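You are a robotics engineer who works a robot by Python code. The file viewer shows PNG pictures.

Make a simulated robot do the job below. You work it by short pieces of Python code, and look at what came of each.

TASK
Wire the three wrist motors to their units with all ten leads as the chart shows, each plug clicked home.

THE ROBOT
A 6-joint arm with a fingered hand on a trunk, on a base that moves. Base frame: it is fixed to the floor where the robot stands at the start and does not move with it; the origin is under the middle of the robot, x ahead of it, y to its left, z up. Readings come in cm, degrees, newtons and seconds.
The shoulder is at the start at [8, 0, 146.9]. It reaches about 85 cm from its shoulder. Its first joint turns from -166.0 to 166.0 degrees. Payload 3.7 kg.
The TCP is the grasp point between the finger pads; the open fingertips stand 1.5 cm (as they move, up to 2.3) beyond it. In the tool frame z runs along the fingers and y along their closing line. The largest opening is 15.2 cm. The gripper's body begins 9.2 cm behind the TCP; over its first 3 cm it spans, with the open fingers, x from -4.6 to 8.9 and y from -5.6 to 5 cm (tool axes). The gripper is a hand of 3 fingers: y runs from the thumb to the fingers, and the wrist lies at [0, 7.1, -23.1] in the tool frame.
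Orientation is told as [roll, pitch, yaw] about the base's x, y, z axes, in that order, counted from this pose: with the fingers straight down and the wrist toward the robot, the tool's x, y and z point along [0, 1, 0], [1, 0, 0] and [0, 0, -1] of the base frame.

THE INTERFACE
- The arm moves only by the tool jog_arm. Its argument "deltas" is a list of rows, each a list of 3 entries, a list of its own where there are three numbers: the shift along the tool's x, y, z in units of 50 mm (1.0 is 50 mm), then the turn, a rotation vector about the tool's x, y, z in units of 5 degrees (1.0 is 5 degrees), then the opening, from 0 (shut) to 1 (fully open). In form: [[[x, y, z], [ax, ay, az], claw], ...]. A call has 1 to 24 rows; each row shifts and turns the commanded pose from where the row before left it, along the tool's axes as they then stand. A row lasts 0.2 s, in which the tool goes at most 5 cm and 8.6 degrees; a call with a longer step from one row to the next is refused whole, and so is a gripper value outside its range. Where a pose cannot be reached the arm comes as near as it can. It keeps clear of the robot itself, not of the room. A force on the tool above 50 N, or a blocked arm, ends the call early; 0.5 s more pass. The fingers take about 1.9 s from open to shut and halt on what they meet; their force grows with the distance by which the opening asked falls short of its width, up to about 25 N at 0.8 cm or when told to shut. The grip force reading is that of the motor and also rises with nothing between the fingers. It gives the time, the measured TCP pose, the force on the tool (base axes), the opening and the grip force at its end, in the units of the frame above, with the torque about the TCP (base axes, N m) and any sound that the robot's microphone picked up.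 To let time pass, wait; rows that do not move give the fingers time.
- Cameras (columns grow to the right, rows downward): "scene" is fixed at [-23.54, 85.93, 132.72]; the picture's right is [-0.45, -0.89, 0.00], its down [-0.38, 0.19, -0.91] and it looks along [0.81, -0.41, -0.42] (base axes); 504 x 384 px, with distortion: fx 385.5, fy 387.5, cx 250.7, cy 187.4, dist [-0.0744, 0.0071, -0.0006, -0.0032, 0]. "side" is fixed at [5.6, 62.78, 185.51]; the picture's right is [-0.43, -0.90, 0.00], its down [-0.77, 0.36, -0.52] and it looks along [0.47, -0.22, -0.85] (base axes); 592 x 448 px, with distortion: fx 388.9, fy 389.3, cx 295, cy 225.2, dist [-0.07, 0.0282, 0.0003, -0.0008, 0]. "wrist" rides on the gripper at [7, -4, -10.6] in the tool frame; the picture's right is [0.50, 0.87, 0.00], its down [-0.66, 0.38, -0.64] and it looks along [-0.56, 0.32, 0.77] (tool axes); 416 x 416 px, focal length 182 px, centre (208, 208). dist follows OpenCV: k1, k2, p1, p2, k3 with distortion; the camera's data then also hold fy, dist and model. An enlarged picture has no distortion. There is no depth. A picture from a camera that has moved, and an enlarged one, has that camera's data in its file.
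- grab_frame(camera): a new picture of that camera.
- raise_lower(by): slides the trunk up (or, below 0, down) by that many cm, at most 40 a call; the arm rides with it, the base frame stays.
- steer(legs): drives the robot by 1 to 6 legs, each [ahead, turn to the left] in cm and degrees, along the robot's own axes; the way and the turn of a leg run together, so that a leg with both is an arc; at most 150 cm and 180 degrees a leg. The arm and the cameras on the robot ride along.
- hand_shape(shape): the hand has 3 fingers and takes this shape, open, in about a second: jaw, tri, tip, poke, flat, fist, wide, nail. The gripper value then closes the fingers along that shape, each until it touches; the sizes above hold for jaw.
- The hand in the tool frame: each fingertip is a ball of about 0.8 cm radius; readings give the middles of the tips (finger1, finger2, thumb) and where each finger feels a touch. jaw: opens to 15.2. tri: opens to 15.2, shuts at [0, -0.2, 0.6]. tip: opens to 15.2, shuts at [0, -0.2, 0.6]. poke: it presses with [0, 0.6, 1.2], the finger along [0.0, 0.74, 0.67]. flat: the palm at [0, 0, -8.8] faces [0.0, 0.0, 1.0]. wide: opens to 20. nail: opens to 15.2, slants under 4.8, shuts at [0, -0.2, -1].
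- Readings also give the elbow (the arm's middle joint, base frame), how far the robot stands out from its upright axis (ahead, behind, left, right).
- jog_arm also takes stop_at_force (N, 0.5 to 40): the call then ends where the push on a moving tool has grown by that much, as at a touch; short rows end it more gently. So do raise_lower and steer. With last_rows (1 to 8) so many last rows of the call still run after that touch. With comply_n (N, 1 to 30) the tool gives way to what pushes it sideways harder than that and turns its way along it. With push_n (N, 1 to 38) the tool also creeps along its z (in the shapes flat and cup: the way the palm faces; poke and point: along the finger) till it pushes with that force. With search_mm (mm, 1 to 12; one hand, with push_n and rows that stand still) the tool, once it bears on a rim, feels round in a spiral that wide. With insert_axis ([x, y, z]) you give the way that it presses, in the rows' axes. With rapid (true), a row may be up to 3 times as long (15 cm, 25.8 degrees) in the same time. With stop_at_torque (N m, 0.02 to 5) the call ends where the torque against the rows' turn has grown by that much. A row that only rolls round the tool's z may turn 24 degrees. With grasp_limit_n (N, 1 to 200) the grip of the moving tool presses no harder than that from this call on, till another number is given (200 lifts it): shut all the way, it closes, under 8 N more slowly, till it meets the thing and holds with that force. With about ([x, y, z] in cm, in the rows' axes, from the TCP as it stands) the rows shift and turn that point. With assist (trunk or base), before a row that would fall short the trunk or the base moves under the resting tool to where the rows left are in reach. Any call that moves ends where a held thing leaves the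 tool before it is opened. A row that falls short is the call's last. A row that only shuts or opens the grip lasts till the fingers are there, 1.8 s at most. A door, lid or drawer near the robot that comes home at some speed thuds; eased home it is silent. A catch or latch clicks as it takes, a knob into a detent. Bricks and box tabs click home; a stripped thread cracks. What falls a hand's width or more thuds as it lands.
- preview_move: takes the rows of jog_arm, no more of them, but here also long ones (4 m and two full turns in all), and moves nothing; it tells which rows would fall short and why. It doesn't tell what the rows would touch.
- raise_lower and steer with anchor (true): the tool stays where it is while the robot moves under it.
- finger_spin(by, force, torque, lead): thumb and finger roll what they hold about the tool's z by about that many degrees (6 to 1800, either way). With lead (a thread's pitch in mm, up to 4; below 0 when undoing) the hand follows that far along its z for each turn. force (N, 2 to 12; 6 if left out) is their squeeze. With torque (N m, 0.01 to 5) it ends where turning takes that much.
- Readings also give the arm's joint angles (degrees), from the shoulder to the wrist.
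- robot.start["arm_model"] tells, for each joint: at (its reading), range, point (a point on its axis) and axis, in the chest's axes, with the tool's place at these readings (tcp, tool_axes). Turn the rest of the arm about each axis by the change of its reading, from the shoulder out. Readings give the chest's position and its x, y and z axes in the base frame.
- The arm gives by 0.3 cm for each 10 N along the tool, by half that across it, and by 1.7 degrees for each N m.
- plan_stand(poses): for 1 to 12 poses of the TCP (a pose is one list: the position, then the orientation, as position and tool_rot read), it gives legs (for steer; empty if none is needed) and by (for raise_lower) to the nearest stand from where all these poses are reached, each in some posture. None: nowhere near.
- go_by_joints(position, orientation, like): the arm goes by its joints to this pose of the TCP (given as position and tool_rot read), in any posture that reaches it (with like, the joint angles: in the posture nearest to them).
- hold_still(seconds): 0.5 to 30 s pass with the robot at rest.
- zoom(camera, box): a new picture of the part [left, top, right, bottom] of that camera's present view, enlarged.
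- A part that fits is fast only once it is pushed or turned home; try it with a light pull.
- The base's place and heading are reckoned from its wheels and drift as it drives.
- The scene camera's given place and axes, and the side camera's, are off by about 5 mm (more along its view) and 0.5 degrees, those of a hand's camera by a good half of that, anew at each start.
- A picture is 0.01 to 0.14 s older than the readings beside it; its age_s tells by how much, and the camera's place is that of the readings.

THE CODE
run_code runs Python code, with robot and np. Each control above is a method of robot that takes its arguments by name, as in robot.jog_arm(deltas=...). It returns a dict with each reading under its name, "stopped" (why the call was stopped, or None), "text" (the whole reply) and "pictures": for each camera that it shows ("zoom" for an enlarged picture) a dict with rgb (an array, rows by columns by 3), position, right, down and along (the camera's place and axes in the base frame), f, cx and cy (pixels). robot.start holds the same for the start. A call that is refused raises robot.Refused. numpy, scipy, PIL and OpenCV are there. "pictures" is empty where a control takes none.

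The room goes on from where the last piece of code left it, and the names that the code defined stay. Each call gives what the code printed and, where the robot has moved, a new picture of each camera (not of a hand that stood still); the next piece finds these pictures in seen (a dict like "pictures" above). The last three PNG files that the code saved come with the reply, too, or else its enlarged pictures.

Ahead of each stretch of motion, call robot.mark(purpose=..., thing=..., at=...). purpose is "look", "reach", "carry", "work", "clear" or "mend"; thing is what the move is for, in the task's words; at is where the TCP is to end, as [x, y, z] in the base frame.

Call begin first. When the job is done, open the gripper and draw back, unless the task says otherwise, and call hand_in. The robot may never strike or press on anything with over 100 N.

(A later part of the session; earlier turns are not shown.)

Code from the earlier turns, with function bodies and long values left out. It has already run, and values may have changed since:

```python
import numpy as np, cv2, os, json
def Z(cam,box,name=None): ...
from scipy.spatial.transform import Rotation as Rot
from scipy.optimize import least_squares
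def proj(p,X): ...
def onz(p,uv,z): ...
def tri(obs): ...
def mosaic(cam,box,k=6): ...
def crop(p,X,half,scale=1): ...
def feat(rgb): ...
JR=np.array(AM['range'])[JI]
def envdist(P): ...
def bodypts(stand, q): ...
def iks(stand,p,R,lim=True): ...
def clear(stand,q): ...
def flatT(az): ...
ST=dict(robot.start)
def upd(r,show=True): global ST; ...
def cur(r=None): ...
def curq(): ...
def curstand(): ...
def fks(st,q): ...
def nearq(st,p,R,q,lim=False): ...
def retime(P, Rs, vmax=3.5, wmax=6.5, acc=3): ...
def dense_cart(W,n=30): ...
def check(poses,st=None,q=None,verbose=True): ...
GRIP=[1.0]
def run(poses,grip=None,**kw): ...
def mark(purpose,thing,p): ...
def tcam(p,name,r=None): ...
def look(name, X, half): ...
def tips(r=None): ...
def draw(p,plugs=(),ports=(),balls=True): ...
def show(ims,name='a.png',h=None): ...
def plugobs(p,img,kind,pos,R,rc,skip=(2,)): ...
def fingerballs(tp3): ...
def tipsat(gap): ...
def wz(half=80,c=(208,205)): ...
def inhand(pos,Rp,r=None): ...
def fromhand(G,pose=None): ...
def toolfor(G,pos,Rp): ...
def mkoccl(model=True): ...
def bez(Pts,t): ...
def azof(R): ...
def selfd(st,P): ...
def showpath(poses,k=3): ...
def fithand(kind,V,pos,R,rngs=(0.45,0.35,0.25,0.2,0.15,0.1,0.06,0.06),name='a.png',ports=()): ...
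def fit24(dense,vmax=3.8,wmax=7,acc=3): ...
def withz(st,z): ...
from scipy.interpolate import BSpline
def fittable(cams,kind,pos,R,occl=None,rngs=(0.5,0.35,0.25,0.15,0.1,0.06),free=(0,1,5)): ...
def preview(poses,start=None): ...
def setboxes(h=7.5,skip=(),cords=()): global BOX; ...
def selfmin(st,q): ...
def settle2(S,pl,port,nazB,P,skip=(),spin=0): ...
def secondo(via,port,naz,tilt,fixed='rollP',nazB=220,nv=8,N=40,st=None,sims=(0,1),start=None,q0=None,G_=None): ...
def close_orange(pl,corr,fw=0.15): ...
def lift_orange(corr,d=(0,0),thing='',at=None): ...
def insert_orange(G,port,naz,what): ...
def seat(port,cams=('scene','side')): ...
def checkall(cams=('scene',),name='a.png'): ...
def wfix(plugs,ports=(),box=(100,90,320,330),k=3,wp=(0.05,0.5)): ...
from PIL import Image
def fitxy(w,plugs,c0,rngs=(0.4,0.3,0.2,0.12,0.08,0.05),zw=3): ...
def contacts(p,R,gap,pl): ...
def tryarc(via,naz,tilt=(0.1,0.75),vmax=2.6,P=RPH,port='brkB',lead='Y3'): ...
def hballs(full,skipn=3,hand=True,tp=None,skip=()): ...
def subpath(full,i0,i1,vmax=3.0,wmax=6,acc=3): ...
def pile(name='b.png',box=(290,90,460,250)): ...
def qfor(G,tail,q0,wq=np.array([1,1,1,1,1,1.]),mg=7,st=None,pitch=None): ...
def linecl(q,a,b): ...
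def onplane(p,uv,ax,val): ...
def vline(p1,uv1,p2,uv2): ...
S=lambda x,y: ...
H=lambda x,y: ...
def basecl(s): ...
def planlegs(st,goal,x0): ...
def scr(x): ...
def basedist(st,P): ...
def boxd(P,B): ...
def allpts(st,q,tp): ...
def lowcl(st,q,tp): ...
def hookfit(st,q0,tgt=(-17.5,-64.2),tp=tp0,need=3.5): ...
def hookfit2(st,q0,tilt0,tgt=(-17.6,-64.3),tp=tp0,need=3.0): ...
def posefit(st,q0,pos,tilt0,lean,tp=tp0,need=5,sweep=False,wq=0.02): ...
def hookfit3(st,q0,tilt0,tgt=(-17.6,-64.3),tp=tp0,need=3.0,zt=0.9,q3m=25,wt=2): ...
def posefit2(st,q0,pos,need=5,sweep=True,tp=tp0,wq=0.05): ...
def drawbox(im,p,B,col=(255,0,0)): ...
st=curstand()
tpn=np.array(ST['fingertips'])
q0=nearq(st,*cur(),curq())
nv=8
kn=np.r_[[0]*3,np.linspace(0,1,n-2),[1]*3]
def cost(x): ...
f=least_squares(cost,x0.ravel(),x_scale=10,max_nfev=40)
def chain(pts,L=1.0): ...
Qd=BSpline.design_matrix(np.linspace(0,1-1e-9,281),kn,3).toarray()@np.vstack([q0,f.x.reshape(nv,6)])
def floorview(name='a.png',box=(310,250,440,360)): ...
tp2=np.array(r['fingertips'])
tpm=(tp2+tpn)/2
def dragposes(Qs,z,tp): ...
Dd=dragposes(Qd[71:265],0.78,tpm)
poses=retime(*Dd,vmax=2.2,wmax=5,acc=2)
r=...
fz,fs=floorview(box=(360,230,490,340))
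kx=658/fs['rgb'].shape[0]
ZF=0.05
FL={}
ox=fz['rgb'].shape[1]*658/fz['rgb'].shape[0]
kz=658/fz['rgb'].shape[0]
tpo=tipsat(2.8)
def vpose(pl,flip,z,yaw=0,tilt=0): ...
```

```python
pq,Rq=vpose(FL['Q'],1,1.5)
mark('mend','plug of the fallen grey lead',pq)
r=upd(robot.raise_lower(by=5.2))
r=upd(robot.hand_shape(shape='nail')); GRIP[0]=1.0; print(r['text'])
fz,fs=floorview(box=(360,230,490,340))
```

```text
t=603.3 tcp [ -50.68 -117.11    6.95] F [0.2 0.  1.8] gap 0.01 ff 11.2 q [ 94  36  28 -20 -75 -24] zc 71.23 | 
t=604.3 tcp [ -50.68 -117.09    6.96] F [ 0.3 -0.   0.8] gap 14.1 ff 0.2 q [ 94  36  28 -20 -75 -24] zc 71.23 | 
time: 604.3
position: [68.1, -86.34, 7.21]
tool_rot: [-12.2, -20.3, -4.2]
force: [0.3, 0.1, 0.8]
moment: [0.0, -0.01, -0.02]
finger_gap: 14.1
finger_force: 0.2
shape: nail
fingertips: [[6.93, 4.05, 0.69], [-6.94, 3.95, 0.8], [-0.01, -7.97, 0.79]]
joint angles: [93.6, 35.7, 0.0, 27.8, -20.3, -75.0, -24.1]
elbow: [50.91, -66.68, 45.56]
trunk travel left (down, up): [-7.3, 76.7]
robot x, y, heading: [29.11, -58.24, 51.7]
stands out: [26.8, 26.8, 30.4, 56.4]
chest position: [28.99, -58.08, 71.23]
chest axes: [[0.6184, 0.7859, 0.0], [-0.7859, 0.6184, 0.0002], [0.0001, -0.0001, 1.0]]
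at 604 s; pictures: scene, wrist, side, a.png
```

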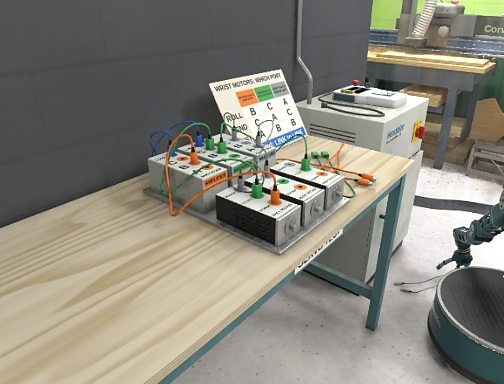

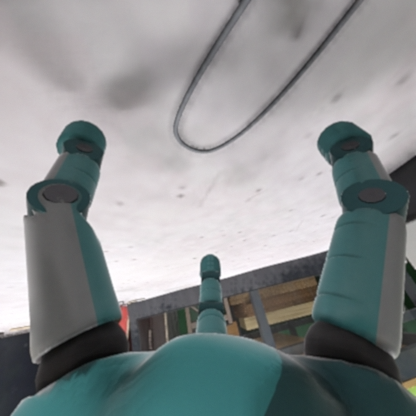

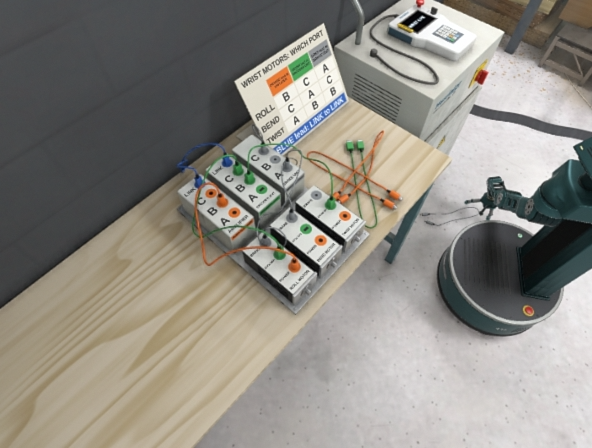

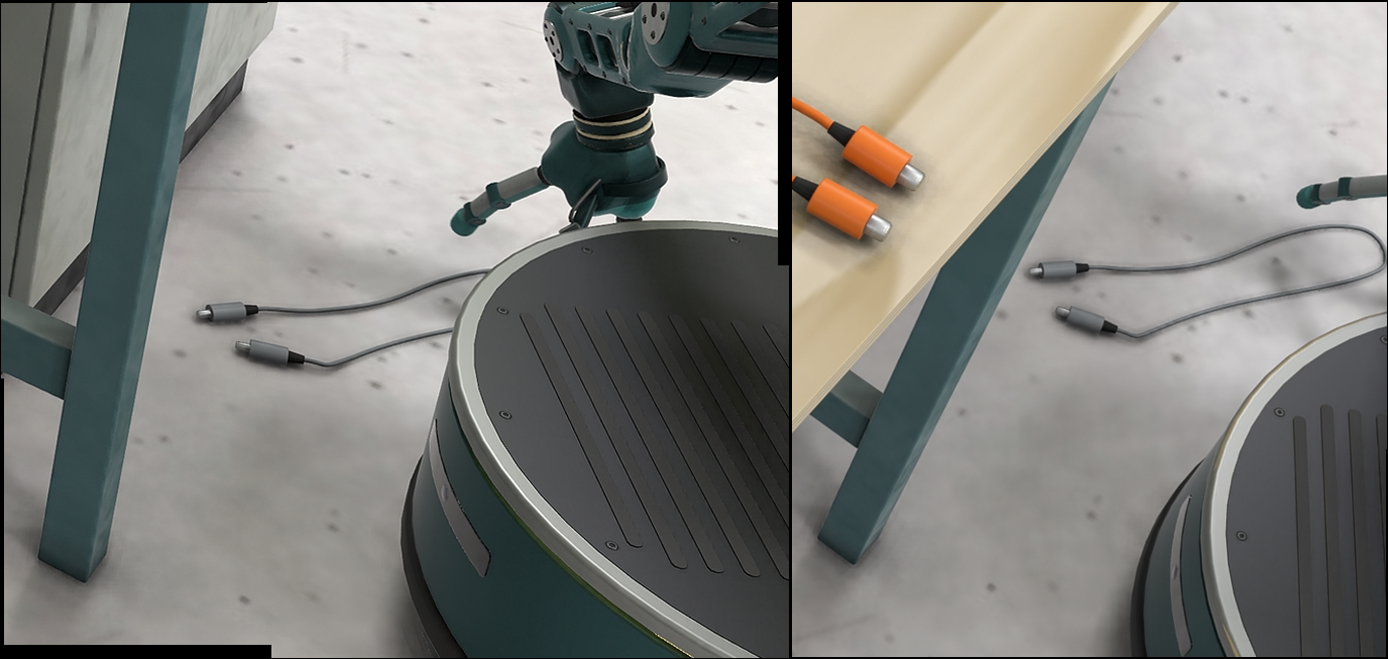

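```python
for nm in FL:
    pl=FL[nm]; cs=[crop(c_,pl[1]-1.5*pl[2][:,2],55,3) for c_ in(fz,fs)]
    pl,e=fittable(cs,'grey',pl[1],pl[2],free=(0,1,2,5)); FL[nm]=pl; print(nm,pl[1].round(2),round(azof(pl[2]),1),round(e,3))
st=curstand(); q0=nearq(st,*cur(),curq())
pq,Rq=vpose(FL['Q'],1,3.6); pq=pq+Rq[:,1]*0.4; q1=nearq(st,pq,Rq,np.array([49,20,45,-45,-45,-100.]))
N=20; t=np.linspace(0,1,N); nv=2
def cost(x):
    Q=bez([q0]+list(x.reshape(nv,6))+[q1],t); r=[(np.diff(Q,axis=0)*0.15).ravel()]; P=[]
    for i,q in enumerate(Q):
        d,b,fl,p,R=lowcl(st,q,tipsat(14-11*min(1,i/8))); P.append(p); r+=[np.maximum(5-d,0),np.maximum(3.5-b,0)*2,[max(np.interp(t[i],[0,0.75,1],[6.5,6.5,3.6])-p[2],0)*2,max(25-q[2],0)]]
    r+=[(np.diff(P,axis=0)*0.4).ravel(),np.diff(P,2,axis=0).ravel()]
    return np.concatenate(r)
f=least_squares(cost,np.array([q0+(q1-q0)*(i+1)/3 for i in range(nv)]).ravel(),x_scale=10,max_nfev=25)
Q=bez([q0]+list(f.x.reshape(nv,6))+[q1],np.linspace(0,1,81)); F=[fks(st,q) for q in Q]; Dj=(np.array([a for a,b in F]),Rot.from_matrix(np.array([b for a,b in F])))
poses=fit24(Dj,vmax=3,wmax=7); c=check(poses); showpath(poses); print([lowcl(st,q,tipsat(3))[1].min().round(1) for q in c['Q']])
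if preview(poses):
    r=run(poses,grip=3.0/15.2); print(r['fingertips'])
    w=wz(80); fz,fs=floorview('b.png',box=(360,230,490,340)); Image.fromarray(cv2.resize(draw(w,list(FL.values()),[],False),None,fx=2,fy=2,interpolation=cv2.INTER_CUBIC)).save('a.png')
```

```text
P [-27.41 -93.03   0.71] 47.0 0.009
Q [-31.99 -90.69   0.68] 19.2 0.009
  rows 22 margins [ 71.  81.  27. 123.  39.  65.] hand 10.1 arm 11.7 maxdq 5 end [  49.   15.   55.  -41.  -50. -107.]
   [[-50, -117, 7], [-47, -114, 7], [-43, -111, 7], [-40, -107, 7], [-38, -103, 7], [-35, -99, 6], [-34, -94, 5], [-34, -91, 4]]
[np.float64(9.0), np.float64(8.8), np.float64(8.4), np.float64(8.2), np.float64(8.2), np.float64(8.2), np.float64(8.1), np.float64(7.9), np.float64(7.7), np.float64(7.6), np.float64(7.4), np.float64(7.1), np.float64(6.9), np.float64(6.6), np.float64(6.2), np.float64(5.8), np.float64(5.4), np.float64(4.9), np.float64(4.4), np.float64(3.8), np.float64(3.3), np.float64(3.0)]
   preview: every row is in reach
t=609.3 tcp [-33.62 -90.79   3.52] F [-0.4  0.3 -0.5] gap 2.98 ff 0.1 q [  49   16   54  -42  -50 -106] zc 71.23 | joints allow a turn about the tool's z of: [40.0, -40.0]
   left [ 0.03 -0.03  0.08] 0.53
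[[2.01, 1.2, -0.94], [-1.98, 1.11, -1.04], [0.05, -2.38, -0.95]]
at 609 s; pictures: scene, wrist, side, b.png, a.png
```

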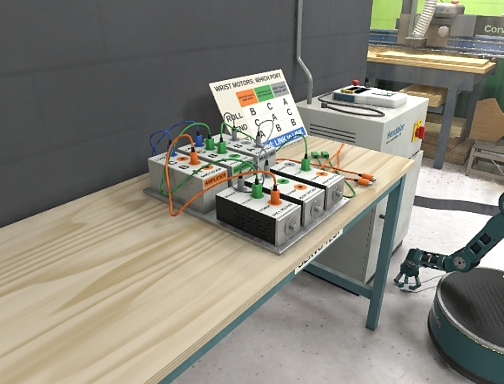

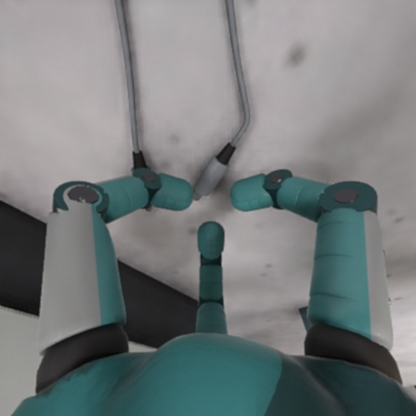

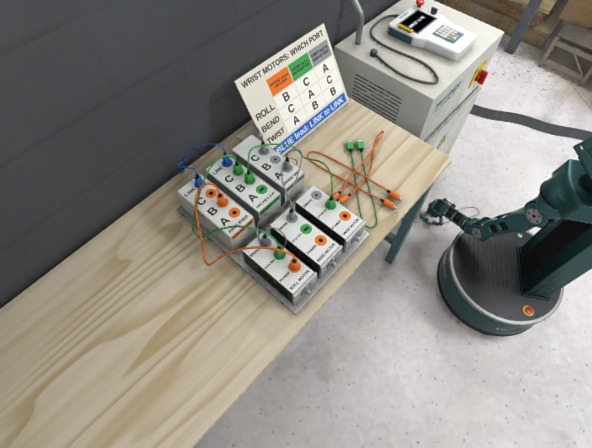

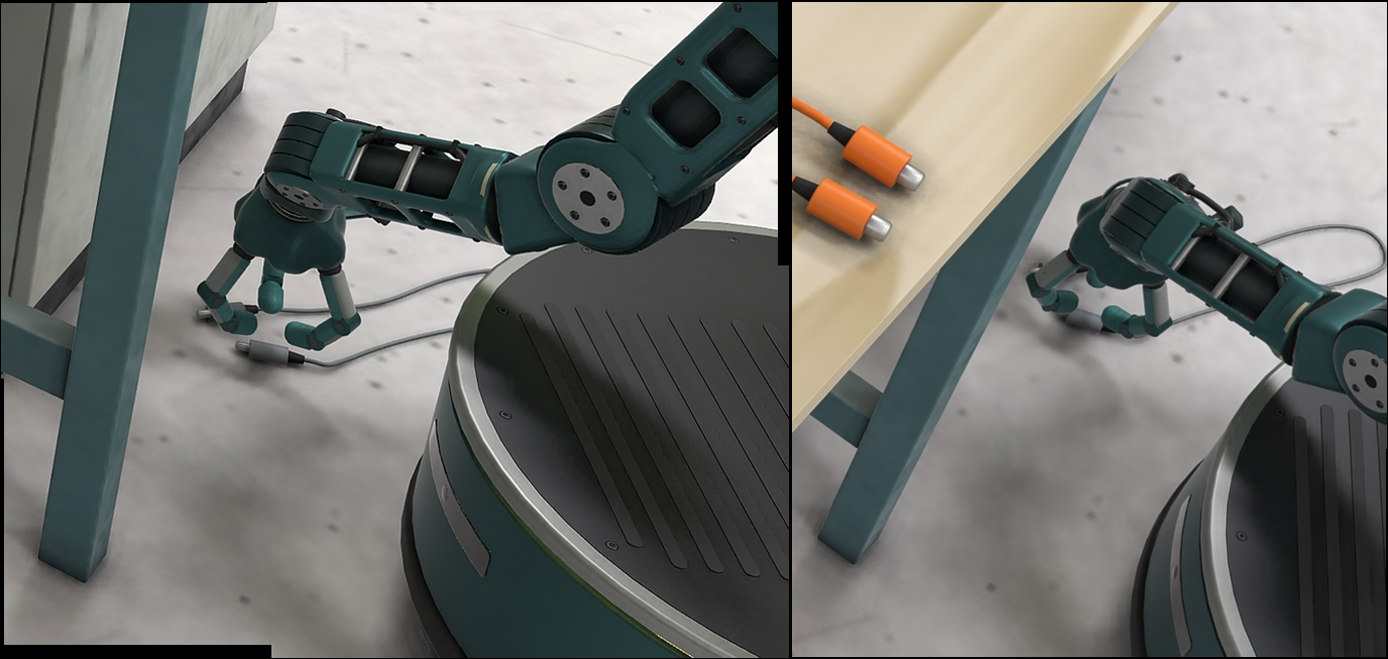

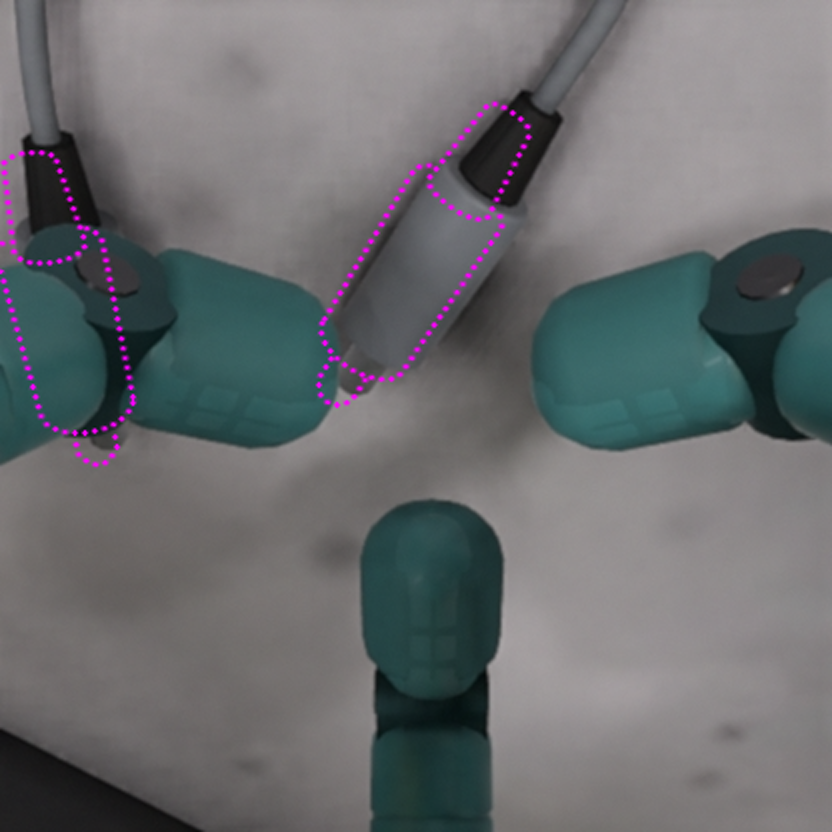

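```python
raw=mosaic('wrist',[120,100,290,260],k=3); w=tcam(raw,'wrist')
wc,corr=fitxy(w,[FL['Q'],FL['P']],np.array([0.0,-0.3,0]),zw=0.5)
Image.fromarray(draw(wc,list(FL.values()),[],False)).save('a.png')
pg,Rg=vpose(FL['Q'],1,0.2); pg=pg+Rg[:,1]*0.58; tg=pg-corr; print(tg-cur()[0])
print(check([(tg+[0,0,-0.7],Rg)]),lowcl(st,nearq(st,tg+[0,0,-0.7],Rg,curq()),tipsat(3))[1].min())
```

```text
[ 0.5  -0.06 -0.17  0.   -0.    0.02] res 0.016 147 corr [ 0.5  -0.05 -0.17]
[-0.52282879  0.19257141 -3.15107411]
  rows 1 margins [115.  87.  33. 113.  75.  79.] hand 10.6 arm 13.1 maxdq 19 end [ 49.  21.  35. -51. -40. -93.]
{'m': np.float64(32.960594556772016), 'hand': np.float64(10.643984712108844), 'arm': np.float64(13.070592953269436), 'dq': np.float64(18.639405443227986), 'Q': array([[ 49.32831777,  20.83519991,  34.96059456, -50.9106995 ,
        -40.37276074, -92.94381983]])} 2.3394333925166464
at 609 s; pictures: a.png
```

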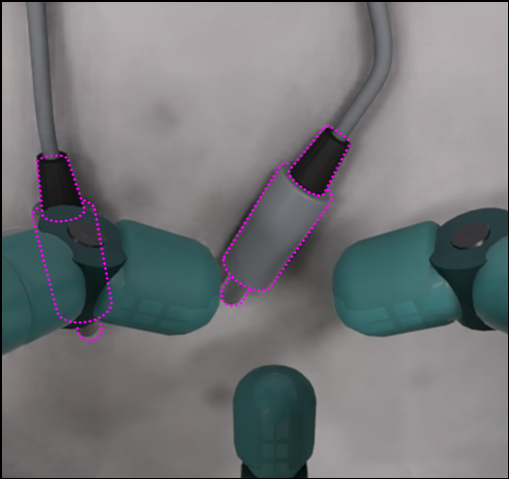

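```python
poses=retime(*dense_cart([cur(),(tg+[0,0,1.9],Rg),(tg+[0,0,0.5],Rg)]),vmax=0.6,wmax=4,acc=1)+[(tg+[0,0,z],Rg) for z in(0.3,0.1,-0.1,-0.3,-0.5,-0.7,-0.9)]
if preview(poses):
    r=run(poses,grip=3.5/15.2,stop_at_force=3); print(r['fingertips'],r.get('touch'),(tips()+corr).round(2))
w=wz(80); s_=crop(look('scene',pg,10),pg+[0,0,1],75,4); show([w['rgb'],s_['rgb']],h=640)
```

```text
preview: every row is in reach
t=612.6 tcp [-34.06 -90.76  -0.39] F [ 0.2 -0.2  1.2] gap 3.5 ff 0.0 q [ 50  22  33 -51 -39 -92] zc 71.23 | joints allow a turn about the tool's z of: [10.0, -30.0] ; stopped in row 12: the force on the tool changed by as much as was asked; the commanded pose now lies on the row's line, as far along as the tool got
   left [-0.08  0.16 -0.14] 0.33
[[2.14, 1.22, -0.96], [-2.12, 1.27, -1.01], [0.03, -2.59, -0.95]] None [[-35.98 -90.37   0.4 ]
 [-31.98 -88.92   0.46]
 [-32.73 -93.27   0.38]]
at 613 s; pictures: scene, wrist, side, a.png
```

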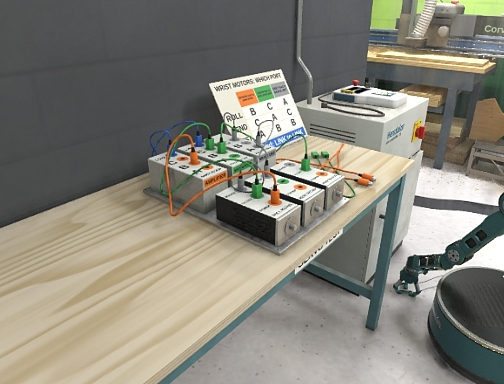

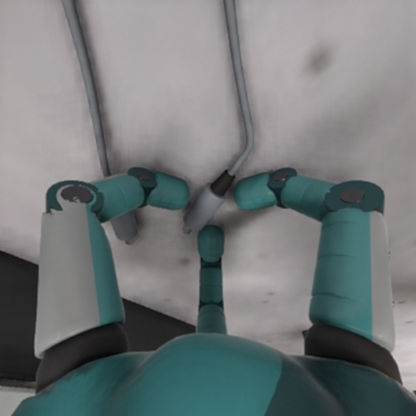

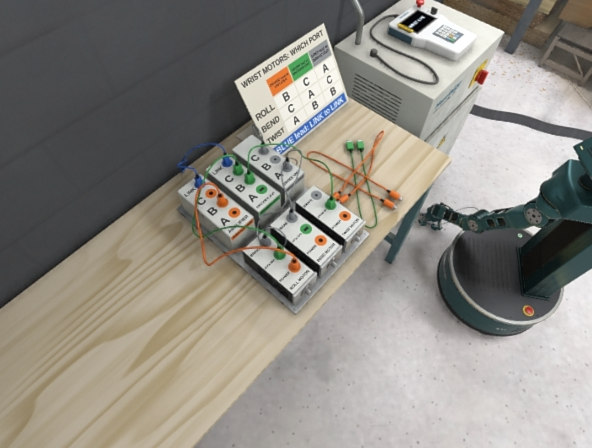

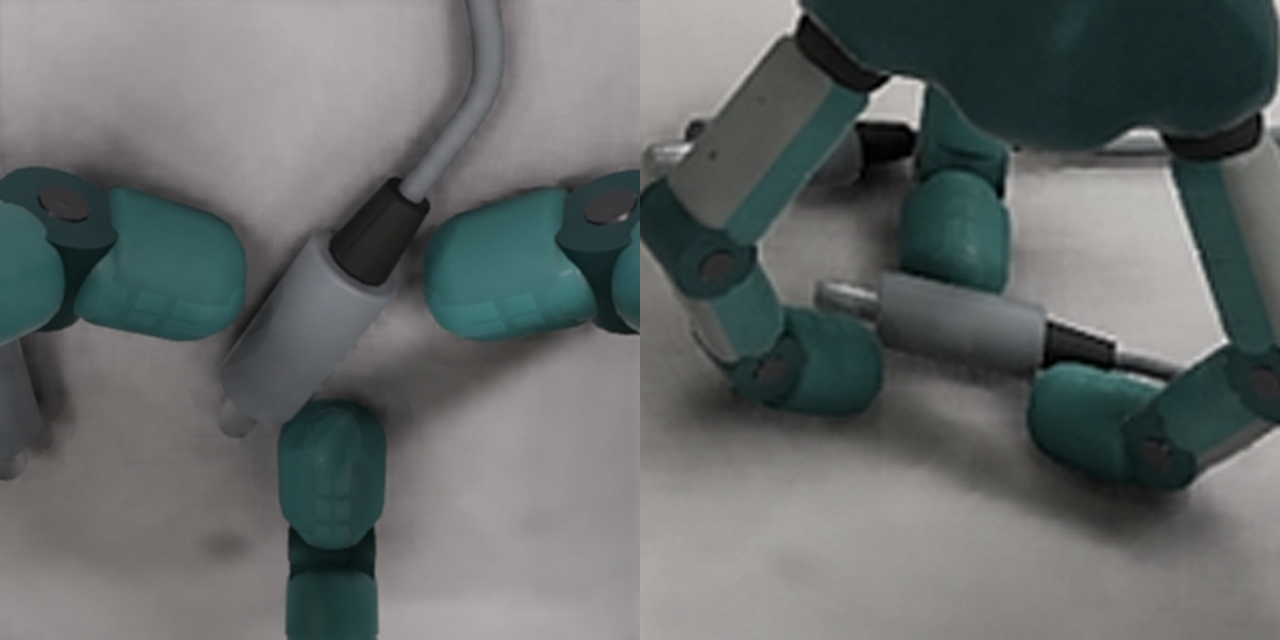

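```python
p,R=cur()
r=run([(p,R)]*4,grip=0.0,grasp_limit_n=6,push_n=3); print(r['fingertips'],r.get('touch'),(tips()+corr).round(2))
w=wz(80); s_=crop(look('scene',pg,10),pg+[0,0,1],75,4); show([w['rgb'],s_['rgb']],h=640)
```

```text
t=614.3 tcp [-34.06 -90.81  -0.59] F [-0.  -0.9  2.7] gap 2.01 ff 5.6 q [ 50  22  32 -52 -39 -92] zc 71.23 | mean force: [-0.32, -0.31, 2.44] ; touch: [[1.24, 0.29, -1.28], [-1.4, 0.21, -1.16], [0.06, -1.41, -0.93]] ; joints allow a turn about the tool's z of: [10.0, -30.0]
   left [-0.    0.05  0.2 ] 0.1
[[1.3, 0.72, -1.17], [-1.42, 0.85, -1.09], [0.01, -1.92, -1.1]] [[1.24, 0.29, -1.28], [-1.4, 0.21, -1.16], [0.06, -1.41, -0.93]] [[-35.03 -90.62   0.41]
 [-32.5  -89.6    0.34]
 [-32.93 -92.69   0.33]]
at 614 s; pictures: scene, wrist, side, a.png
```

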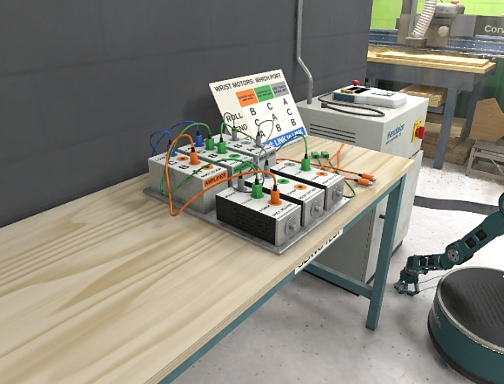

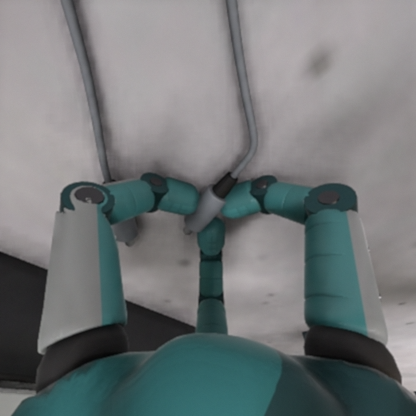

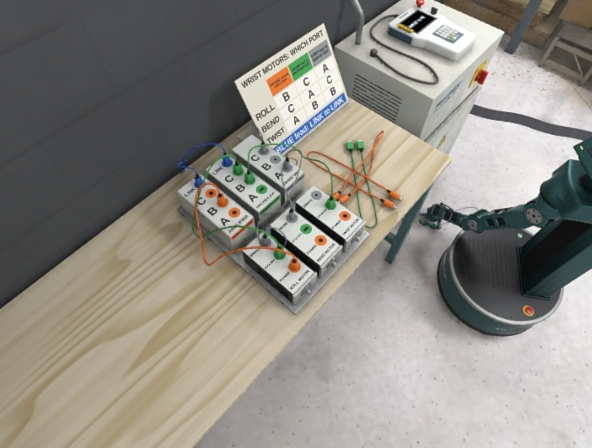

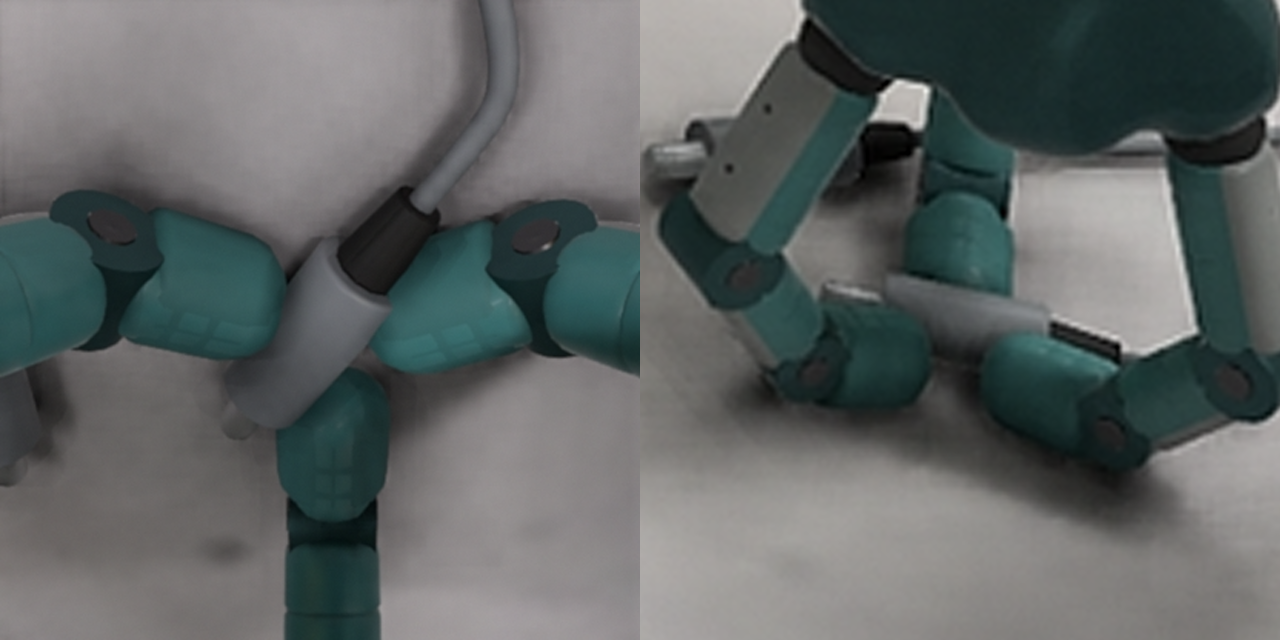

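```python
mark('carry','grey TWIST lead from the floor back onto the table',[-24,-52,82])
p,R=cur()
r=run([(p+[0,0,z],R) for z in(0.6,1.4,2.2,3.0,3.8,4.6,5.4)],grip=0.0,grasp_limit_n=11); print(r['fingertips'],r.get('touch'))
w=wz(80); s_=crop(look('scene',cur()[0],10),cur()[0]+[0,0,0],75,4); show([w['rgb'],s_['rgb']],h=640)
```

```text
t=616.2 tcp [-34.22 -90.65   4.75] F [ 0.6  0.1 -1.2] gap 1.67 ff 10.8 q [  50   13   61  -38  -53 -111] zc 71.23 | touch: [[0.93, 0.15, -0.87], [-1.19, 0.18, -1.12], [-0.02, -1.36, -1.09]] ; joints allow a turn about the tool's z of: [60.0, -30.0]
   left [ 0.16 -0.16  0.06] 0.1
[[1.06, 0.62, -1.08], [-1.23, 0.69, -1.12], [-0.02, -1.81, -1.13]] [[0.93, 0.15, -0.87], [-1.19, 0.18, -1.12], [-0.02, -1.36, -1.09]]
at 616 s; pictures: scene, wrist, side, a.png
```

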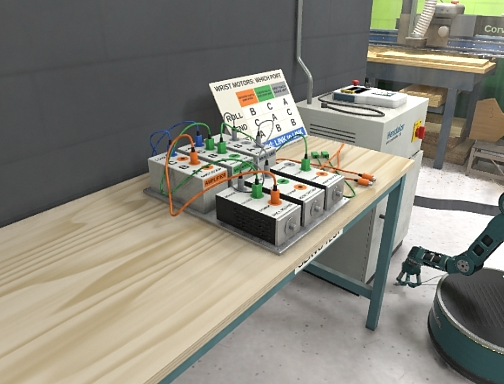

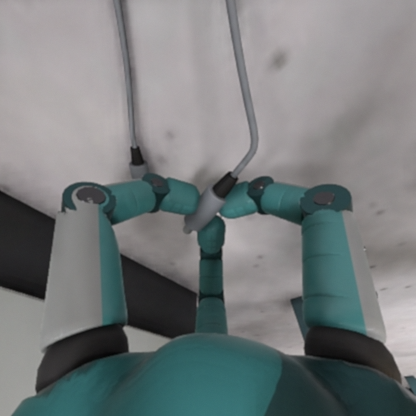

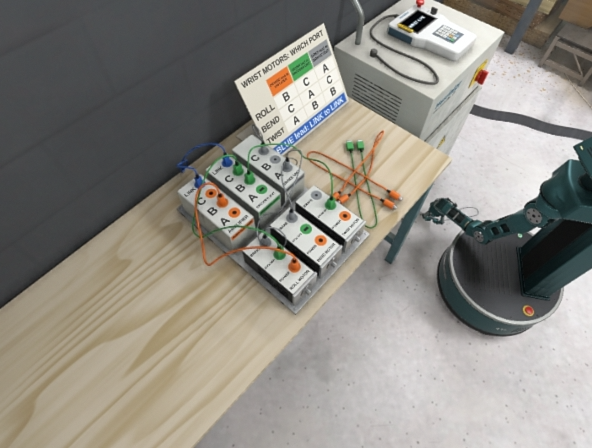

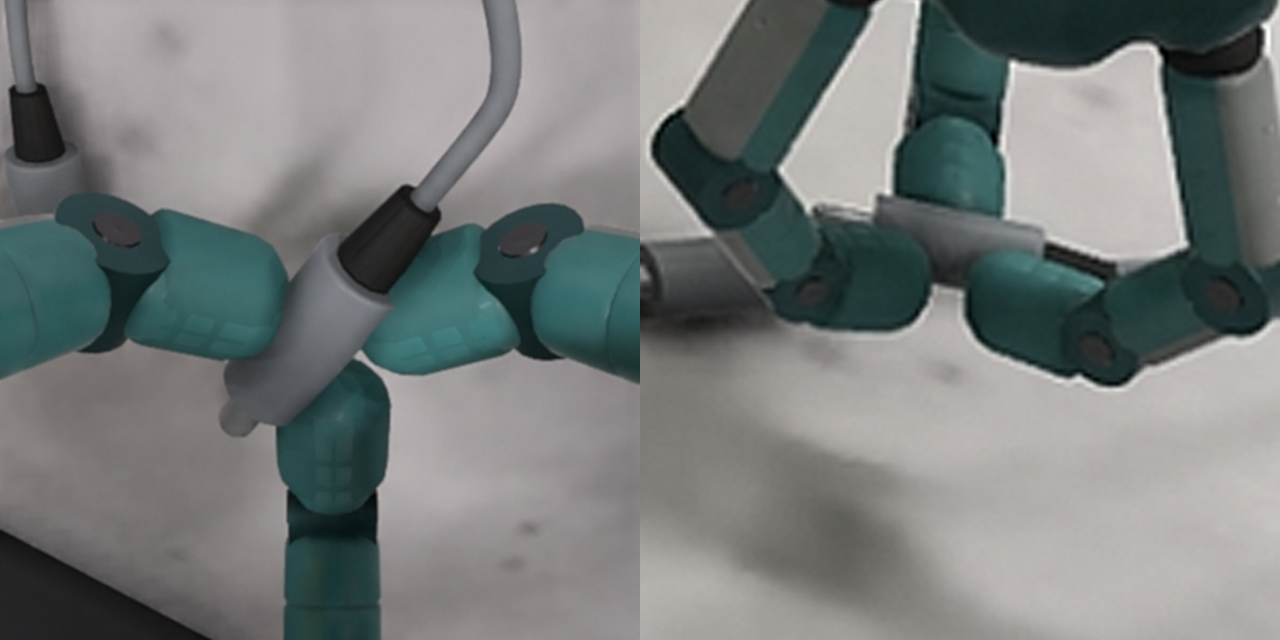

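```python
p,R=cur(); Rp=np.array([[0,0,-1],[1,0,0],[0,-1,0.]]); Rp=np.stack([np.cross([0,0,-1.],[-1.,0,0]),[0,0,-1.],[-1.,0,0]],1)
GN=(np.array([-1.6,-0.58,-1.3]),Rp)
V={'wrist':wz(62)}; ps,Rs_=fithand('grey',V,*fromhand(GN),rngs=(0.3,0.2,0.15,0.1,0.06)); g=inhand(ps,Rs_); print(g[0].round(2),g[1][:,2].round(2))
st=curstand(); q=curq(); print(min((round(float(lowcl(withz(st,st[3]+z),q,tipsat(2))[0].min()),1),z) for z in range(0,77,2)))
r=upd(robot.raise_lower(by=40)); print(r['fingertips'])
```

```text
fit moved [ 0.16  0.13 -0.19] [ 1.3 -2.8 -2.3] res 0.003
[-1.41 -0.42 -1.43] [-1.   -0.05  0.02]
(7.1, 30)
t=621.6 tcp [-34.07 -90.68  44.76] F [ 0.9  0.2 -0.9] gap 1.65 ff 11.8 q [  50   13   61  -38  -53 -111] zc 111.18 | touch: [[1.11, 0.18, -0.98], [-1.16, 0.15, -1.1], [-0.05, -1.28, -1.09]]
[[1.14, 0.7, -1.11], [-1.23, 0.69, -1.12], [-0.02, -1.81, -1.13]]
at 622 s; pictures: scene, wrist, side, a.png
```

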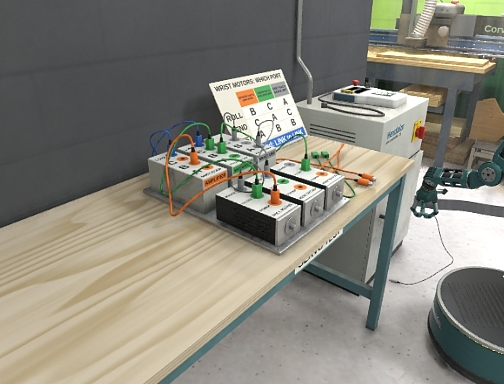

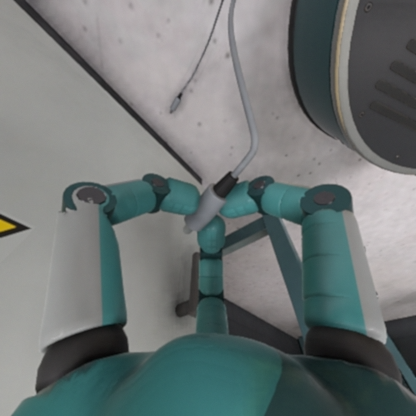

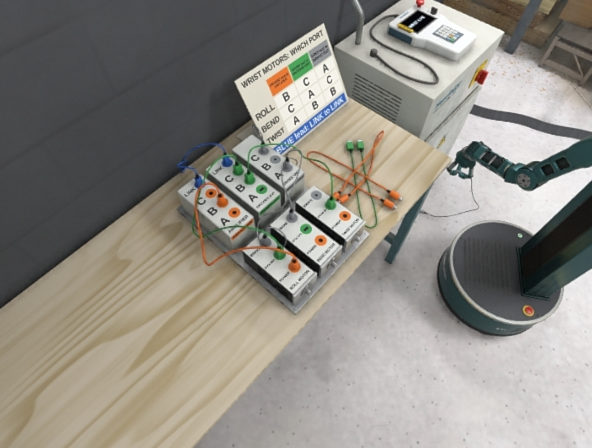

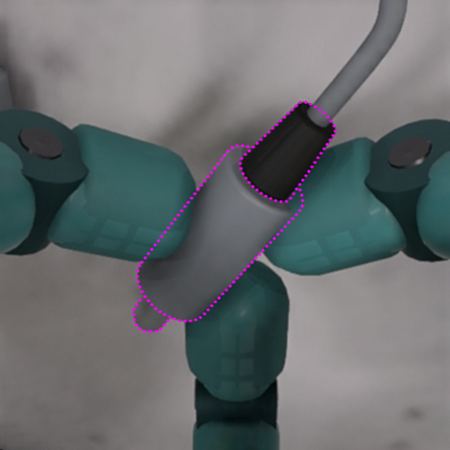

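```python
r=upd(robot.raise_lower(by=35)); print(r['fingertips'])
m=tcam(mosaic('scene',[380,100,480,300],k=4),'scene'); w=wz(62); show([m['rgb'],draw(w,[('grey',)+fromhand(g)],[],False)],h=700)
```

```text
t=626.8 tcp [-34.04 -90.72  79.87] F [-0.4 -0.1 -0.4] gap 1.65 ff 11.0 q [  50   13   61  -38  -53 -111] zc 146.29 | touch: [[1.14, 0.15, -1.02], [-1.13, 0.24, -1.13], [0.02, -1.34, -1.06]]
[[1.14, 0.7, -1.11], [-1.23, 0.69, -1.12], [-0.02, -1.81, -1.13]]
at 627 s; pictures: scene, wrist, side, a.png
```

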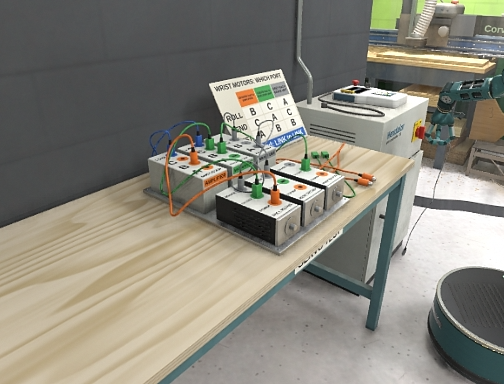

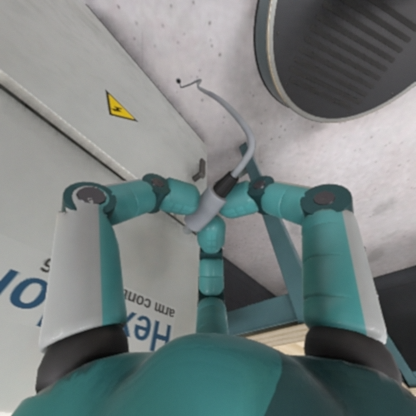

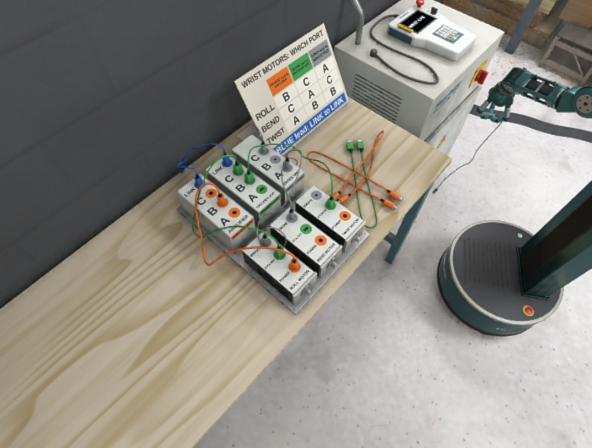

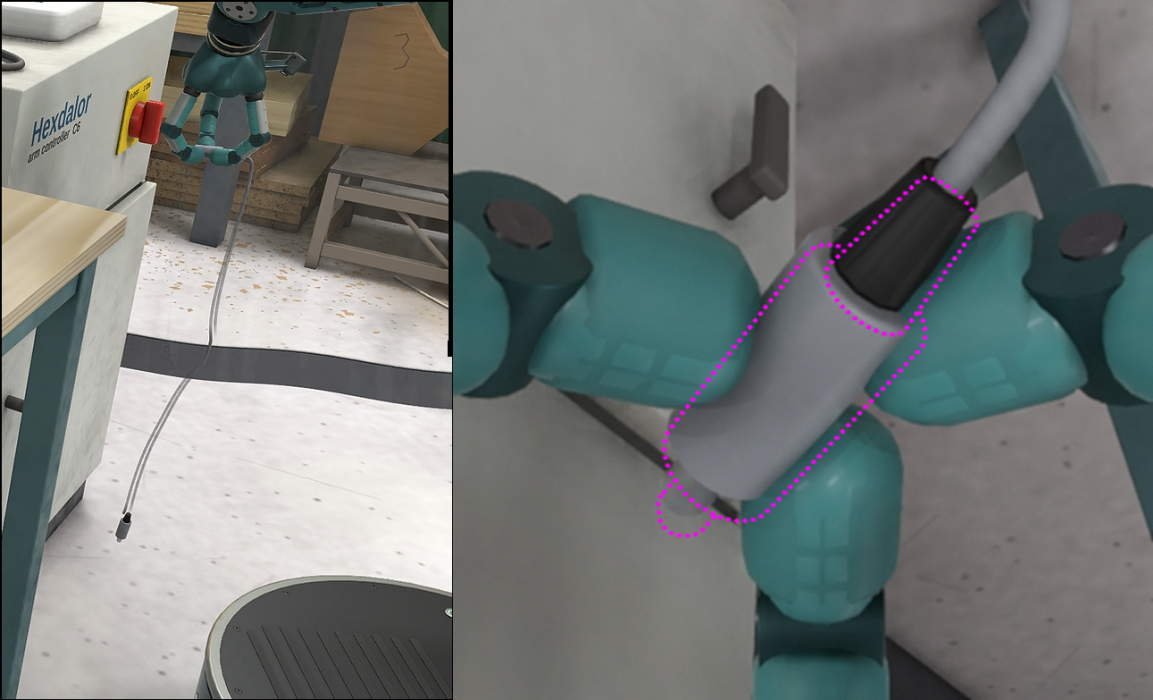

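```python
def nailfit(g0,show_=True):
    w=wz(62); P,R=cur(); img=feat(w['rgb']); oc=mkoccl(model=False); x=np.zeros(4)
    T=np.array(ST['touch'],float) if all(isinstance(t_,list) for t_ in ST.get('touch',[0])) else None
    def pose(x):
        Rr=Rot.from_rotvec([0,x[2],x[3]]).as_matrix(); c=g0[0]-1.55*g0[1][:,2]+[x[0],0,x[1]]; R2=Rr@g0[1]; return c+1.55*R2[:,2],R2
    for rc in(0.3,0.2,0.12,0.08,0.05):
        gp=pose(x); pos,Rp=fromhand(gp); O=[]
        for X,T_,N_,W_ in plugobs(w,img,'grey',pos,Rp,rc,skip=()):
            ok=~oc(w,X) if len(X) else np.ones(0,bool); O.append(((X[ok]-pos)@Rp,T_[ok],N_[ok],W_[ok]))
        def rr(y):
            p2,R2=fromhand(pose(y)); return np.concatenate([((proj(w,L@R2.T+p2)-T_)*N_).sum(1)*W_ for L,T_,N_,W_ in O if len(L)]+[y*0.02])
        f=least_squares(rr,x,loss='cauchy',f_scale=max(0.015,rc*0.2)); x=f.x
    gp=pose(x); print('  centre',(gp[0]-1.55*gp[1][:,2]).round(2),'axis',gp[1][:,2].round(2),'res %.3f'%np.median(np.abs(f.fun)))
    if show_: Image.fromarray(draw(w,[('grey',)+fromhand(gp)],[],False)).save('a.png')
    return gp
g2=nailfit(GN)
wold=V['wrist']; wnew=wz(62); show([wold['rgb'],wnew['rgb'],cv2.absdiff(wold['rgb'],wnew['rgb'])],'b.png',h=500)
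```

```text
centre [ 0.43 -0.58 -1.77] axis [-1.   -0.06  0.02] res 0.010
at 631 s; pictures: a.png, b.png
```

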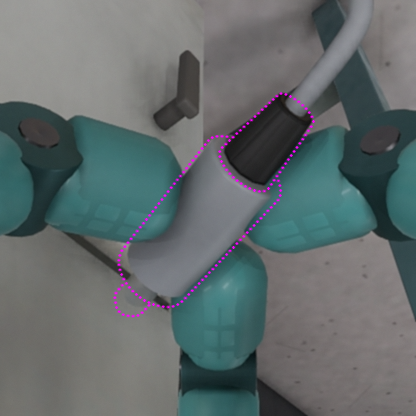

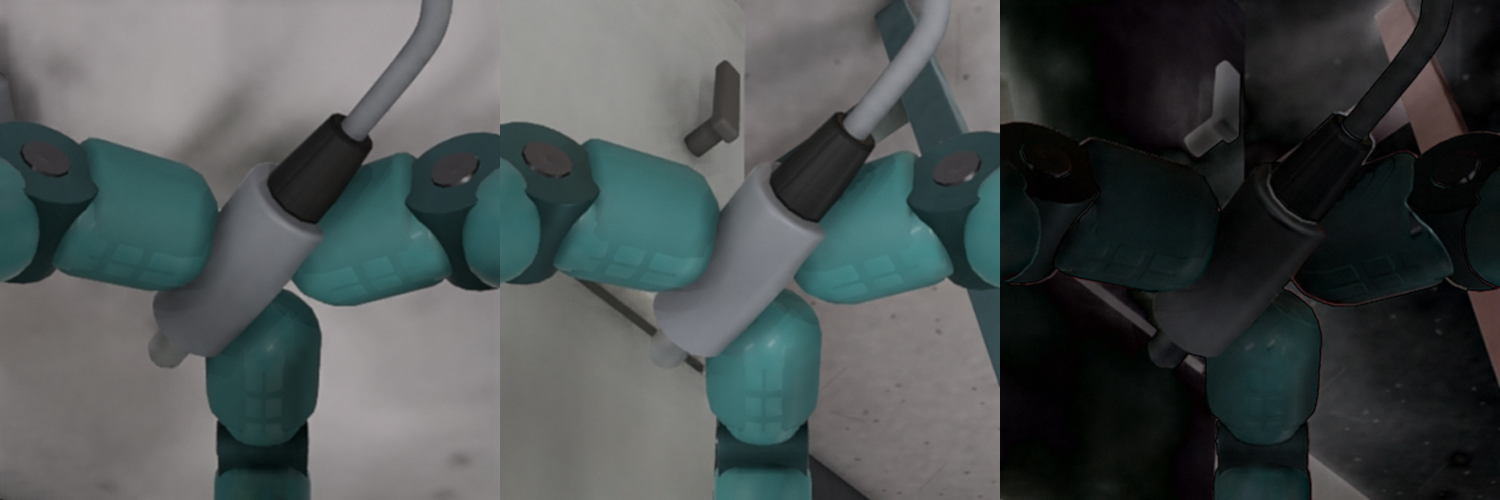

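```python
a=tcam(Z('scene',[370,215,454,279]),'scene'); b=tcam(Z('side',[400,150,498,225]),'side'); show([a['rgb'],b['rgb']],h=450); print(a['rgb'].shape,b['rgb'].shape, fromhand(GN)[0].round(1))
st=curstand()
GN=(np.array([-1.5,-0.58,-1.3]),GN[1]); TAIL=GN[0]-4.55*GN[1][:,2]
for az in(160,180,200):
  for pos in[(-25,-51,82.7)]:
    p_,R_=toolfor(GN,np.array(pos),flatT(az)); print(az,[(q.round().astype(int).tolist(),np.round(clear(st,q),1).tolist()) for q in iks(st,p_,R_)])
```

```text
(383, 504, 3) (450, 592, 3) [-32.3 -90.7  81.2]
160 []
180 []
200 []
at 635 s; pictures: a.png
```

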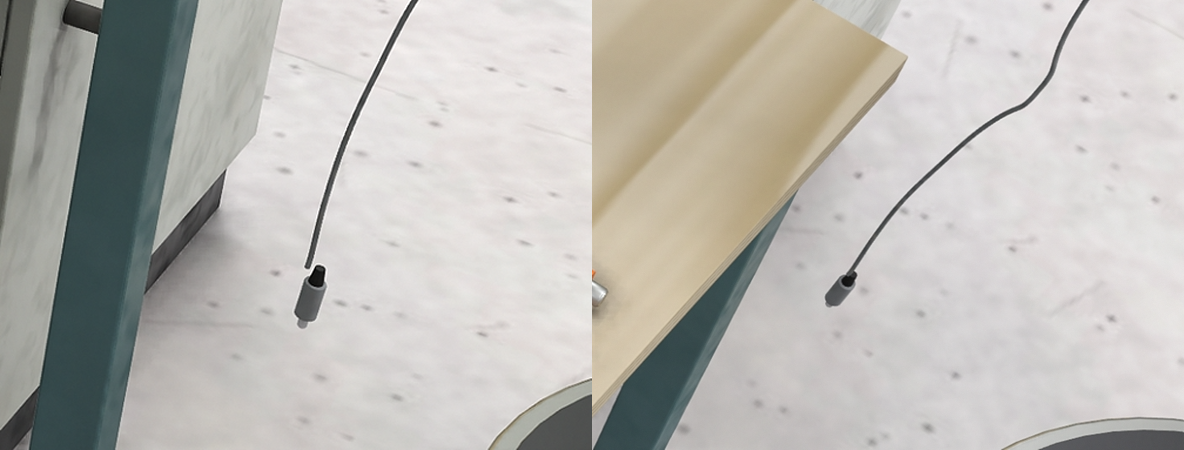

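```python
print(tri([(a,(302*504/592,327*383/450)),(b,(830-592,305))]))
stP=withz(st,st[3]-7.5)
for az in(160,180,200):
    p_,R_=toolfor(GN,np.array([-25,-51,82.7]),flatT(az)); print(az,[(q.round().astype(int).tolist(),np.round(clear(stP,q),1).tolist()) for q in iks(stP,p_,R_)])
def tailof(st,q):
    p,R=fks(st,q); d=-(R@GN[1][:,2]); return p+R@TAIL,d,p,R
def hangpt(st,q):
    T,d,p,R=tailof(st,q); return T+4*np.r_[d[:2],0]+[0,0,4*d[2]]
def plan3(st,q0,q1,way,dirs,nv=7,N=40,wdir=2.0,qinit=None):
    # way: knots (t, point) for the hang point, dirs: (t, tail direction, weight)
    t=np.linspace(0,1,N); tw=np.array([w[0] for w in way]); from scipy.interpolate import PchipInterpolator as PC
    W=PC(tw,np.array([w[1] for w in way],float))(t); td=np.array([d[0] for d in dirs]); D=np.stack([np.interp(t,td,[d[1][k] for d in dirs]) for k in range(3)],1); D/=np.linalg.norm(D,axis=1)[:,None]; wd=np.interp(t,td,[d[2] for d in dirs])
    n=nv+(2 if q1 is not None else 1); kn=np.r_[[0]*3,np.linspace(0,1,n-2),[1]*3]; M=BSpline.design_matrix(np.clip(t,0,1-1e-9),kn,3).toarray()
    B=fingerballs(ST['fingertips'])[[0,4,7,12,16,19,24,28,31]]
    def ctrl(x): return np.vstack([q0,x.reshape(nv,6)]+([q1] if q1 is not None else []))
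    def cost(x):
        Q=M@ctrl(x); r=[(np.diff(Q,axis=0)*0.15).ravel(),(np.diff(Q,2,axis=0)*0.4).ravel()]
        for i,q in enumerate(Q):
            T,d,p,R=tailof(st,q); h=T+4*d; P_,rr=bodypts(st,q); m=np.minimum(q-JR[:,0],JR[:,1]-q)
            low=P_[:,2]<h[2]+2; dl=np.hypot(*(P_[:,:2]-h[:2]).T)-rr
            r+=[(h-W[i])*0.8,(d-D[i])*wd[i],np.maximum(6-m,0)*3,[max(28-q[2],0),max(18+q[4],0)*1.5],np.maximum(4-(envdist(P_)-rr),0)*2,np.maximum(4-(selfd(st,P_)-rr)[:12],0)*2,np.maximum(4-dl,0)*np.clip((h[2]+2-P_[:,2])/4,0,1)]
        return np.concatenate(r)
    x0=np.array(qinit,float) if qinit is not None else np.array([q0+(q1-q0)*(i+1)/(nv+1) for i in range(nv)])
    f=least_squares(cost,x0.ravel(),x_scale=10,max_nfev=30)
    return BSpline.design_matrix(np.linspace(0,1-1e-9,161),kn,3).toarray()@ctrl(f.x)
def showq(st,Q,k=10):
    for q in Q[::k]:
        T,d,p,R=tailof(st,q); print(q.round(),(T+4*d).round(),'tail az %.0f el %.0f'%(np.degrees(np.arctan2(d[1],d[0])),np.degrees(np.arcsin(d[2]))),'tilt %.0f'%np.degrees(np.arccos(-R[2,2])),np.round(clear(st,q),1))
q0=nearq(st,*cur(),curq()); print(hangpt(stP,q0))
```

```text
(array([-32.3337846 , -97.35881954,  14.37673897]), [0.5169596159031034, 0.5169596159031165])
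160 [([13, 29, 56, 35, -63, 117], [6.1, 17.3])]
180 [([14, 36, 42, 41, -71, 95], [6.1, 16.2])]
200 []
[-40.50759221 -93.61100899  73.64178077]
at 635 s; pictures: none, as the robot has not moved
```

```python
setboxes(); h0=hangpt(st,q0); d0=tailof(st,q0)[1]; print(h0,d0)
def azel(a,e): return np.array([np.cos(np.radians(a))*np.cos(np.radians(e)),np.sin(np.radians(a))*np.cos(np.radians(e)),np.sin(np.radians(e))])
way=[(0,h0),(0.2,(-42,-91,105)),(0.42,(-43,-86,135)),(0.62,(-42,-78,153)),(0.8,(-34,-61,156)),(1,(-26,-44,155.5))]
dirs=[(0,d0,0.5),(0.3,azel(120,0),0.3),(0.6,azel(60,0),0.5),(1,azel(0,0),3)]
qg=[q0+(np.array([5,50,100,30,-90,95.])-q0)*(i+1)/7 for i in range(7)]
QU=plan3(st,q0,None,way,dirs,qinit=qg); showq(st,QU)
```

```text
[-40.50759221 -93.61100899  81.14178077] [-0.94363871 -0.33095908 -0.00347555]
[  50.   13.   61.  -38.  -53. -111.] [-41. -94.  81.] tail az -161 el -0 tilt 0 [13.2 19.3]
[  65.   11.   84.  -16.  -75. -103.] [-41. -93.  88.] tail az 162 el -15 tilt 24 [18.5 25.5]
[ 81.   7. 101.   5. -90. -94.] [-41. -92.  95.] tail az 133 el -18 tilt 46 [26.1 35.4]
[  94.    4.  113.   24. -100.  -82.] [-42. -91. 103.] tail az 112 el -15 tilt 65 [32.7 41.3]
[ 103.    2.  122.   42. -105.  -68.] [-42. -90. 112.] tail az 100 el -8 tilt 81 [36.9 41.7]
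[ 107.    2.  130.   58. -108.  -51.] [-42. -89. 121.] tail az 96 el 0 tilt 94 [39.9 41.9]
[ 108.    4.  135.   74. -109.  -32.] [-42. -87. 129.] tail az 97 el 10 tilt 104 [42.5 42.4]
[ 107.   10.  139.   88. -108.  -10.] [-43. -86. 137.] tail az 104 el 21 tilt 111 [45.3 43.5]
[ 103.   18.  141.  102. -106.   13.] [-43. -84. 144.] tail az 117 el 34 tilt 112 [48.  45.1]
[  96.   25.  140.  115. -102.   37.] [-43. -81. 149.] tail az 134 el 49 tilt 110 [50.1 46.2]
[ 85.  30. 137. 128. -96.  59.] [-41. -77. 153.] tail az 167 el 69 tilt 104 [51.3 42.8]
[ 69.  32. 132. 138. -88.  79.] [-39. -72. 155.] tail az -81 el 76 tilt 100 [49.4 38.9]
[ 54.  32. 125. 146. -79.  96.] [-37. -66. 156.] tail az -26 el 55 tilt 100 [44.3 36. ]
[ 40.  33. 118. 149. -69. 108.] [-34. -60. 156.] tail az -3 el 34 tilt 105 [40.6 34.6]
[ 30.  34. 113. 149. -60. 115.] [-31. -54. 156.] tail az 8 el 19 tilt 109 [39.1 33.9]
[ 22.  36. 109. 145. -53. 117.] [-28. -49. 156.] tail az 12 el 9 tilt 112 [39.2 34.1]
[ 16.  37. 105. 141. -47. 117.] [-26. -44. 155.] tail az 12 el 3 tilt 113 [40.3 34.8]
at 635 s; pictures: none, as the robot has not moved
```

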